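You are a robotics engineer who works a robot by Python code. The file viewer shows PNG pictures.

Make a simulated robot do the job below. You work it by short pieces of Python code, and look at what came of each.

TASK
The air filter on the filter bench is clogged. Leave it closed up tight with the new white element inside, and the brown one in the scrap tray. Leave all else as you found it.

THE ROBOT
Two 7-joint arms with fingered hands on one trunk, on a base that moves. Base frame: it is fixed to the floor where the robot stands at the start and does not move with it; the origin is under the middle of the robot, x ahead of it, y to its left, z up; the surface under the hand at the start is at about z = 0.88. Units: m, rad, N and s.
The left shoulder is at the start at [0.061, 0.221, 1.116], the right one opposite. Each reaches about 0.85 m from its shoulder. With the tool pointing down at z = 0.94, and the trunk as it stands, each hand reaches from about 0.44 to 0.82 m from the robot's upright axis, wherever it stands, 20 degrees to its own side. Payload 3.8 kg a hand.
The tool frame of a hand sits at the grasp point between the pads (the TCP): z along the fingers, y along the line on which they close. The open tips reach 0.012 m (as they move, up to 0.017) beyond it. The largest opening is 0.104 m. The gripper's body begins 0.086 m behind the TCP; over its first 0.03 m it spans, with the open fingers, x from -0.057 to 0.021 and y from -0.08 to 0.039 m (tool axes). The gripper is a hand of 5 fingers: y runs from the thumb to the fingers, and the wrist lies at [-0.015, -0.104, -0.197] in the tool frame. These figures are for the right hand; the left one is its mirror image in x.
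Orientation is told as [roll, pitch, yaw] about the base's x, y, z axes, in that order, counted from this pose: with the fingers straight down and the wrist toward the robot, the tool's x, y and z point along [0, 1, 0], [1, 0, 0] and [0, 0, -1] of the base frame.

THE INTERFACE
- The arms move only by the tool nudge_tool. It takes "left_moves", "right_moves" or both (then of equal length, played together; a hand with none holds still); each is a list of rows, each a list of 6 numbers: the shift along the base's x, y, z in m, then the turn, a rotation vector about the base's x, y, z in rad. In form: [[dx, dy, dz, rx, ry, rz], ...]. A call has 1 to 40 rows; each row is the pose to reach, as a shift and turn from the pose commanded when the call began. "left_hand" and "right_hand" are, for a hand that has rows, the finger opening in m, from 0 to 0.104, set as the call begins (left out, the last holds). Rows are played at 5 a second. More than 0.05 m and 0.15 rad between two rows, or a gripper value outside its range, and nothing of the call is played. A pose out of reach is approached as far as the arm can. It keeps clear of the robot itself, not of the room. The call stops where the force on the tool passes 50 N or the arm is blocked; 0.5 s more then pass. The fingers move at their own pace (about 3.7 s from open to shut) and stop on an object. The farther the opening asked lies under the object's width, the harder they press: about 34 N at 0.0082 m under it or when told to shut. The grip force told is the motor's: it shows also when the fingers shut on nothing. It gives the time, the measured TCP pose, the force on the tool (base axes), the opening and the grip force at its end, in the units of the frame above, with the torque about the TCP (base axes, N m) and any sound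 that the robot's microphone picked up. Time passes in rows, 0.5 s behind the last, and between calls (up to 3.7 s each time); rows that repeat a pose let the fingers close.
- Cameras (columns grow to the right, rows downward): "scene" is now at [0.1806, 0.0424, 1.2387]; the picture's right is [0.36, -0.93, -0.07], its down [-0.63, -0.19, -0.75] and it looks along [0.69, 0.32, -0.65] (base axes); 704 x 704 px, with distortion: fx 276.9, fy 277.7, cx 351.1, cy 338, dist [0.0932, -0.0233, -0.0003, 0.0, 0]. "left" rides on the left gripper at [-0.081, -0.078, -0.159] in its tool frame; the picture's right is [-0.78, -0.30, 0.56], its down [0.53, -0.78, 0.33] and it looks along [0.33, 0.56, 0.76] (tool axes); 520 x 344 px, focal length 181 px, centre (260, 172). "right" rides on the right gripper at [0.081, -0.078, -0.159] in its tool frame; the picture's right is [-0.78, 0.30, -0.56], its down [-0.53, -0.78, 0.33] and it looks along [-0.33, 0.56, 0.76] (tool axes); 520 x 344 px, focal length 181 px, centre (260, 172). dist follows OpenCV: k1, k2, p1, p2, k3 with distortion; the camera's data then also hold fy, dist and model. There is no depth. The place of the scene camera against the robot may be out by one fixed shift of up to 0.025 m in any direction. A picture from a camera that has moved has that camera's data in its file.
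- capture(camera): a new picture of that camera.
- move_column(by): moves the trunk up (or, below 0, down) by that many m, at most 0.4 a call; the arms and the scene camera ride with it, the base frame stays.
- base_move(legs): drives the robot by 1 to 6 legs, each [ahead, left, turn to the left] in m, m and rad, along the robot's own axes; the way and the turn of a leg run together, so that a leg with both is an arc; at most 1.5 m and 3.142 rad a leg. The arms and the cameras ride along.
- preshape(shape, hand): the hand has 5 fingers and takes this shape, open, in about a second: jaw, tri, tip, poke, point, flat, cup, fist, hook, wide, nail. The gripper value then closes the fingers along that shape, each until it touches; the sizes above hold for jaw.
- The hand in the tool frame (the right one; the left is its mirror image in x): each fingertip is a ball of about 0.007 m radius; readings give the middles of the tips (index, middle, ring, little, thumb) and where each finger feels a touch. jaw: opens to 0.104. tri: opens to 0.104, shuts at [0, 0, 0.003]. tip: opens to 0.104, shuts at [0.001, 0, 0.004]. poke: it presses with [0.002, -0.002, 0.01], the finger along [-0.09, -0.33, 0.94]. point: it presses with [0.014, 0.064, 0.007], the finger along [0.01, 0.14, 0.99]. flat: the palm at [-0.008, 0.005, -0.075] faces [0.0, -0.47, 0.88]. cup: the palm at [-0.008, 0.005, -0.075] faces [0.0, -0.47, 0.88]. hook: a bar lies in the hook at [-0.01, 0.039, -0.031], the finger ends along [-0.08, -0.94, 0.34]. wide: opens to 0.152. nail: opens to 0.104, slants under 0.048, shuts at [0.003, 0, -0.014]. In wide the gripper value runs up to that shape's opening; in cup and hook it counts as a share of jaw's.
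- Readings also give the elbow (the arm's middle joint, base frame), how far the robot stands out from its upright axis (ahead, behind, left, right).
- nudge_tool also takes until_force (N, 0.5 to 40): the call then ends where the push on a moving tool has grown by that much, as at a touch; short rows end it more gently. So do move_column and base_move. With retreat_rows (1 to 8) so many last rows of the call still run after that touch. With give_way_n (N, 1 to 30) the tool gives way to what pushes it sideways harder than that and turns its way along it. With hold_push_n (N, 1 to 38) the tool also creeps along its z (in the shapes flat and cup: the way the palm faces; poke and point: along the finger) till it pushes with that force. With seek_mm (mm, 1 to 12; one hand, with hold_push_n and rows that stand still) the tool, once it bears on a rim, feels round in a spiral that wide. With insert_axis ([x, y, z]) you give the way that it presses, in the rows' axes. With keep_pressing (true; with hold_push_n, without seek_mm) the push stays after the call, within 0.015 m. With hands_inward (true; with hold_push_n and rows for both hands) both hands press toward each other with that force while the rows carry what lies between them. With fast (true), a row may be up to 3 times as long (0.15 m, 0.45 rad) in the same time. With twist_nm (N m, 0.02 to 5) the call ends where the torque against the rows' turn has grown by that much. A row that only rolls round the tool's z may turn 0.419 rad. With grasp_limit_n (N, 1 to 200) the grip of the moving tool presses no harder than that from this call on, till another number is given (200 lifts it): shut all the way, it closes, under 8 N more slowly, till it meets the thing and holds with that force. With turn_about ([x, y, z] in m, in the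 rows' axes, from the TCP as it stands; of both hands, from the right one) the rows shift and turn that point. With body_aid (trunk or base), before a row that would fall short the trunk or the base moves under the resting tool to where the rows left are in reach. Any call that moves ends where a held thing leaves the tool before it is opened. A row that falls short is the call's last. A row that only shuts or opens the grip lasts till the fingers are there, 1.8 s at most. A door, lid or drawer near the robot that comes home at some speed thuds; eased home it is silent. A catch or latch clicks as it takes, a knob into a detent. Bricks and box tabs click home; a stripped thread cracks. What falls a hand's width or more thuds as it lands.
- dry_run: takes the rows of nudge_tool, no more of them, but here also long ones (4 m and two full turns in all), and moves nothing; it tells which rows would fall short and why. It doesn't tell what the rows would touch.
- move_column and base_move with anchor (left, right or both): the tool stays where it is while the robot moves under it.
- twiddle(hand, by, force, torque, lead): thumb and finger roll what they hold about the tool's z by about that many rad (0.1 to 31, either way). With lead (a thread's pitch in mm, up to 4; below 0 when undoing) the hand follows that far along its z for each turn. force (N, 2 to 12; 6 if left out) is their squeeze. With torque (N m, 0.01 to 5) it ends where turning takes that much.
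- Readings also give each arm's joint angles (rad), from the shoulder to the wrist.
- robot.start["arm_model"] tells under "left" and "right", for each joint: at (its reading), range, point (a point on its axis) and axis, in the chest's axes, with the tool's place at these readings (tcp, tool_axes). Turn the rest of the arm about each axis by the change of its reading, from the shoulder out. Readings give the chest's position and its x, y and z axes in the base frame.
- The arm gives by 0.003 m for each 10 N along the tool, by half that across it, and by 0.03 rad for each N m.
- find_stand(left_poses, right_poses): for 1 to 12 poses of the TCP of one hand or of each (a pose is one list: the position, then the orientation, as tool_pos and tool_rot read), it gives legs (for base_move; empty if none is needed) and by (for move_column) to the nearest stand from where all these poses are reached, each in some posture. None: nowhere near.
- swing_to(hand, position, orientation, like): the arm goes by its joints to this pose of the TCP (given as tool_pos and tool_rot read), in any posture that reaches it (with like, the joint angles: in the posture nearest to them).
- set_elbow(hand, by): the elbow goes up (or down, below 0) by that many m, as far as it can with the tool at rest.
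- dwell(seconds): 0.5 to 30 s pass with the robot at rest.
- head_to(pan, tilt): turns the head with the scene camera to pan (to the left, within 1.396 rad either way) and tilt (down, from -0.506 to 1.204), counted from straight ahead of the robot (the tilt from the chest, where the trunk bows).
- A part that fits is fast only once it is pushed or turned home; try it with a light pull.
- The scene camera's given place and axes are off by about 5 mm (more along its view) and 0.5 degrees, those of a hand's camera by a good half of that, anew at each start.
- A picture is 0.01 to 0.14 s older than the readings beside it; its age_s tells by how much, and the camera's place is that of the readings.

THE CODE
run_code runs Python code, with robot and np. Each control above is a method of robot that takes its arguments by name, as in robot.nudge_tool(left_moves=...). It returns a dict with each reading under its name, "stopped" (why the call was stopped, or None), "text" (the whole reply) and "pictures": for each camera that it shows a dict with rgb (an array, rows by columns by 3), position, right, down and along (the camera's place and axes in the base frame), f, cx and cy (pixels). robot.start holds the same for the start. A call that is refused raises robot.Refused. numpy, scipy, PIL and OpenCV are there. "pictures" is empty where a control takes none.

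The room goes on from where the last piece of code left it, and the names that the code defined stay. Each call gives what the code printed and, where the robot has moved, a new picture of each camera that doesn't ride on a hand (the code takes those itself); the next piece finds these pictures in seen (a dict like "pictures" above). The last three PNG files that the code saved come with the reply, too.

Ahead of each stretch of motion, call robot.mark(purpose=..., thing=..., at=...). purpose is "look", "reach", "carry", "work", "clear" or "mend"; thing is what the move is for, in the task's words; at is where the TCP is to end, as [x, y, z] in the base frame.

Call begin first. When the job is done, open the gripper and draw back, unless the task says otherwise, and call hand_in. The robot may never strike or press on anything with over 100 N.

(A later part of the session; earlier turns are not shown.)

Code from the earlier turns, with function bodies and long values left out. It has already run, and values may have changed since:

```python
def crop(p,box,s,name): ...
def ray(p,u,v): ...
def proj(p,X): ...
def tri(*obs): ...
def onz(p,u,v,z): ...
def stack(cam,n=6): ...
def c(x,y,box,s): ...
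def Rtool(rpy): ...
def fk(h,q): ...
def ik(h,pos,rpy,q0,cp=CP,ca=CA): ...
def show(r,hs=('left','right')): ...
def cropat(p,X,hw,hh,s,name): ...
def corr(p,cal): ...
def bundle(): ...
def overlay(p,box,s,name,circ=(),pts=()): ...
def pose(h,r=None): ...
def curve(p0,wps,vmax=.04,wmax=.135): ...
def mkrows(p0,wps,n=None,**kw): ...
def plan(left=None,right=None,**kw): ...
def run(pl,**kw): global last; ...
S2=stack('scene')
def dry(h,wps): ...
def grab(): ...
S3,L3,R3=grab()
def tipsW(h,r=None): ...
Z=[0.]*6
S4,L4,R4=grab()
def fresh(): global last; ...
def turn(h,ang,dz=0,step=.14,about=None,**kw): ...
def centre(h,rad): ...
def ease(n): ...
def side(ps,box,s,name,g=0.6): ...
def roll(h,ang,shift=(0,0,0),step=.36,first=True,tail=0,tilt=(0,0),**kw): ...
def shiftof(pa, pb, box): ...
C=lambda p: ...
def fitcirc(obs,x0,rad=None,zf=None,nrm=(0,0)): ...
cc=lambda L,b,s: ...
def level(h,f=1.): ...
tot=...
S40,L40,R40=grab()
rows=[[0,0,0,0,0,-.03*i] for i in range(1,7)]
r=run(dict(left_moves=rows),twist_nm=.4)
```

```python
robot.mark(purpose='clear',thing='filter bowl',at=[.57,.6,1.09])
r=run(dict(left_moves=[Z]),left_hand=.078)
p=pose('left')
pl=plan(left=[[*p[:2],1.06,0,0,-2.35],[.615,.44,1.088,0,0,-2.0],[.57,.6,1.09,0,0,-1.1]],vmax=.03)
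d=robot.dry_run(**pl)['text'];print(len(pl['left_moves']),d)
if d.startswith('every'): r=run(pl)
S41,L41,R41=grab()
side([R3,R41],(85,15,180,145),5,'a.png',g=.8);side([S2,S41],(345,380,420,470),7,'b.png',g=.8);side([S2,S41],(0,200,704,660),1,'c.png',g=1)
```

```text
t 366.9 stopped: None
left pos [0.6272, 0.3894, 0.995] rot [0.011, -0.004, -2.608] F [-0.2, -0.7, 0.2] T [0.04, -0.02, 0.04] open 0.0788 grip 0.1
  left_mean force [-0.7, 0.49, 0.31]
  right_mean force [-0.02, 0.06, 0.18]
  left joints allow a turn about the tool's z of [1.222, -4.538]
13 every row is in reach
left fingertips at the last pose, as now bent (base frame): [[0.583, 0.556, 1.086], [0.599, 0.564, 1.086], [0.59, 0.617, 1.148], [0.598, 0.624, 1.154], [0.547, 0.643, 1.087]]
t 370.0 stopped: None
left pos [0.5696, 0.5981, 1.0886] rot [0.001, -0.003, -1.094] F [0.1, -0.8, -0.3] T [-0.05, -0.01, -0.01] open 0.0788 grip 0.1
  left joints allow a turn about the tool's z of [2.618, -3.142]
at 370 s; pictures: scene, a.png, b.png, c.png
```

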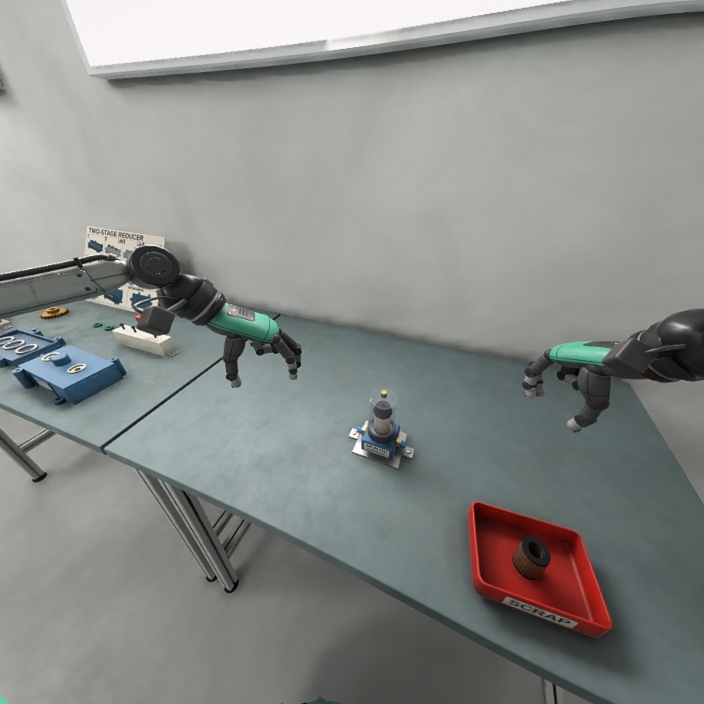

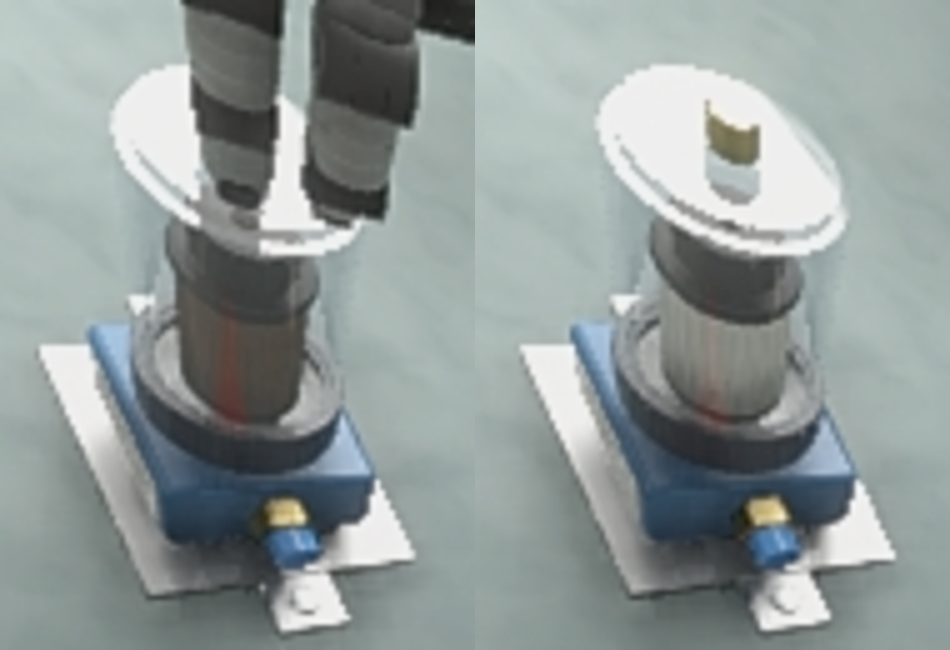

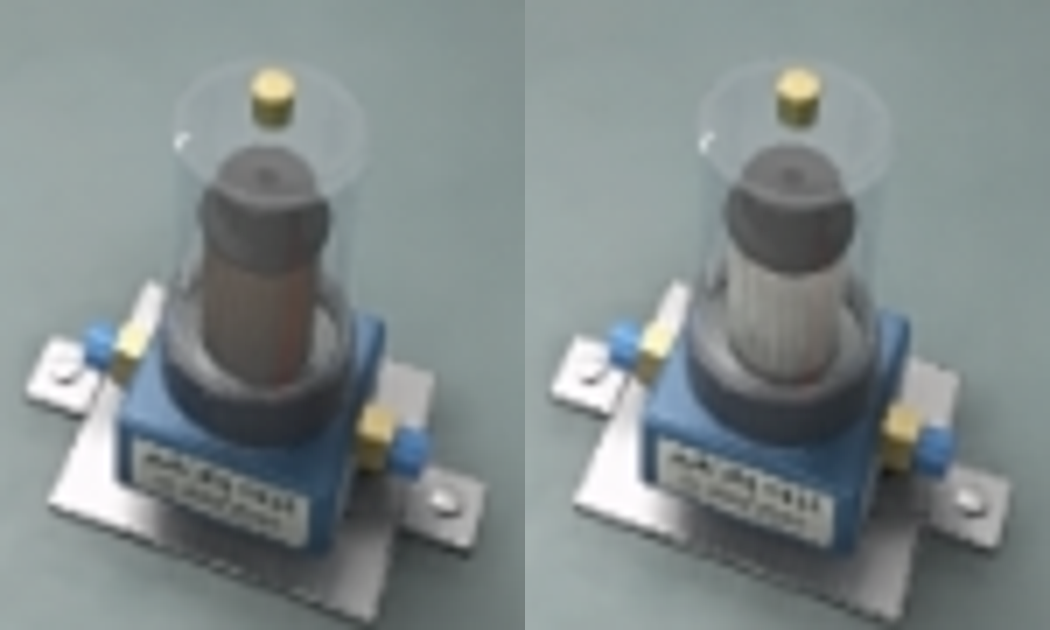

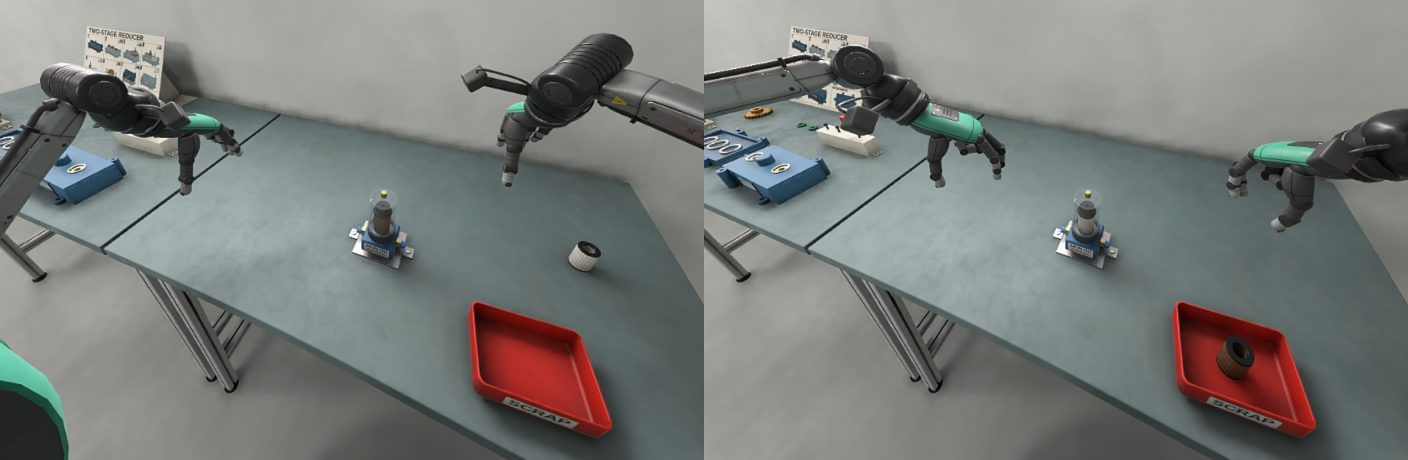

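Request:
hand_in()

```text
Handed in.
```

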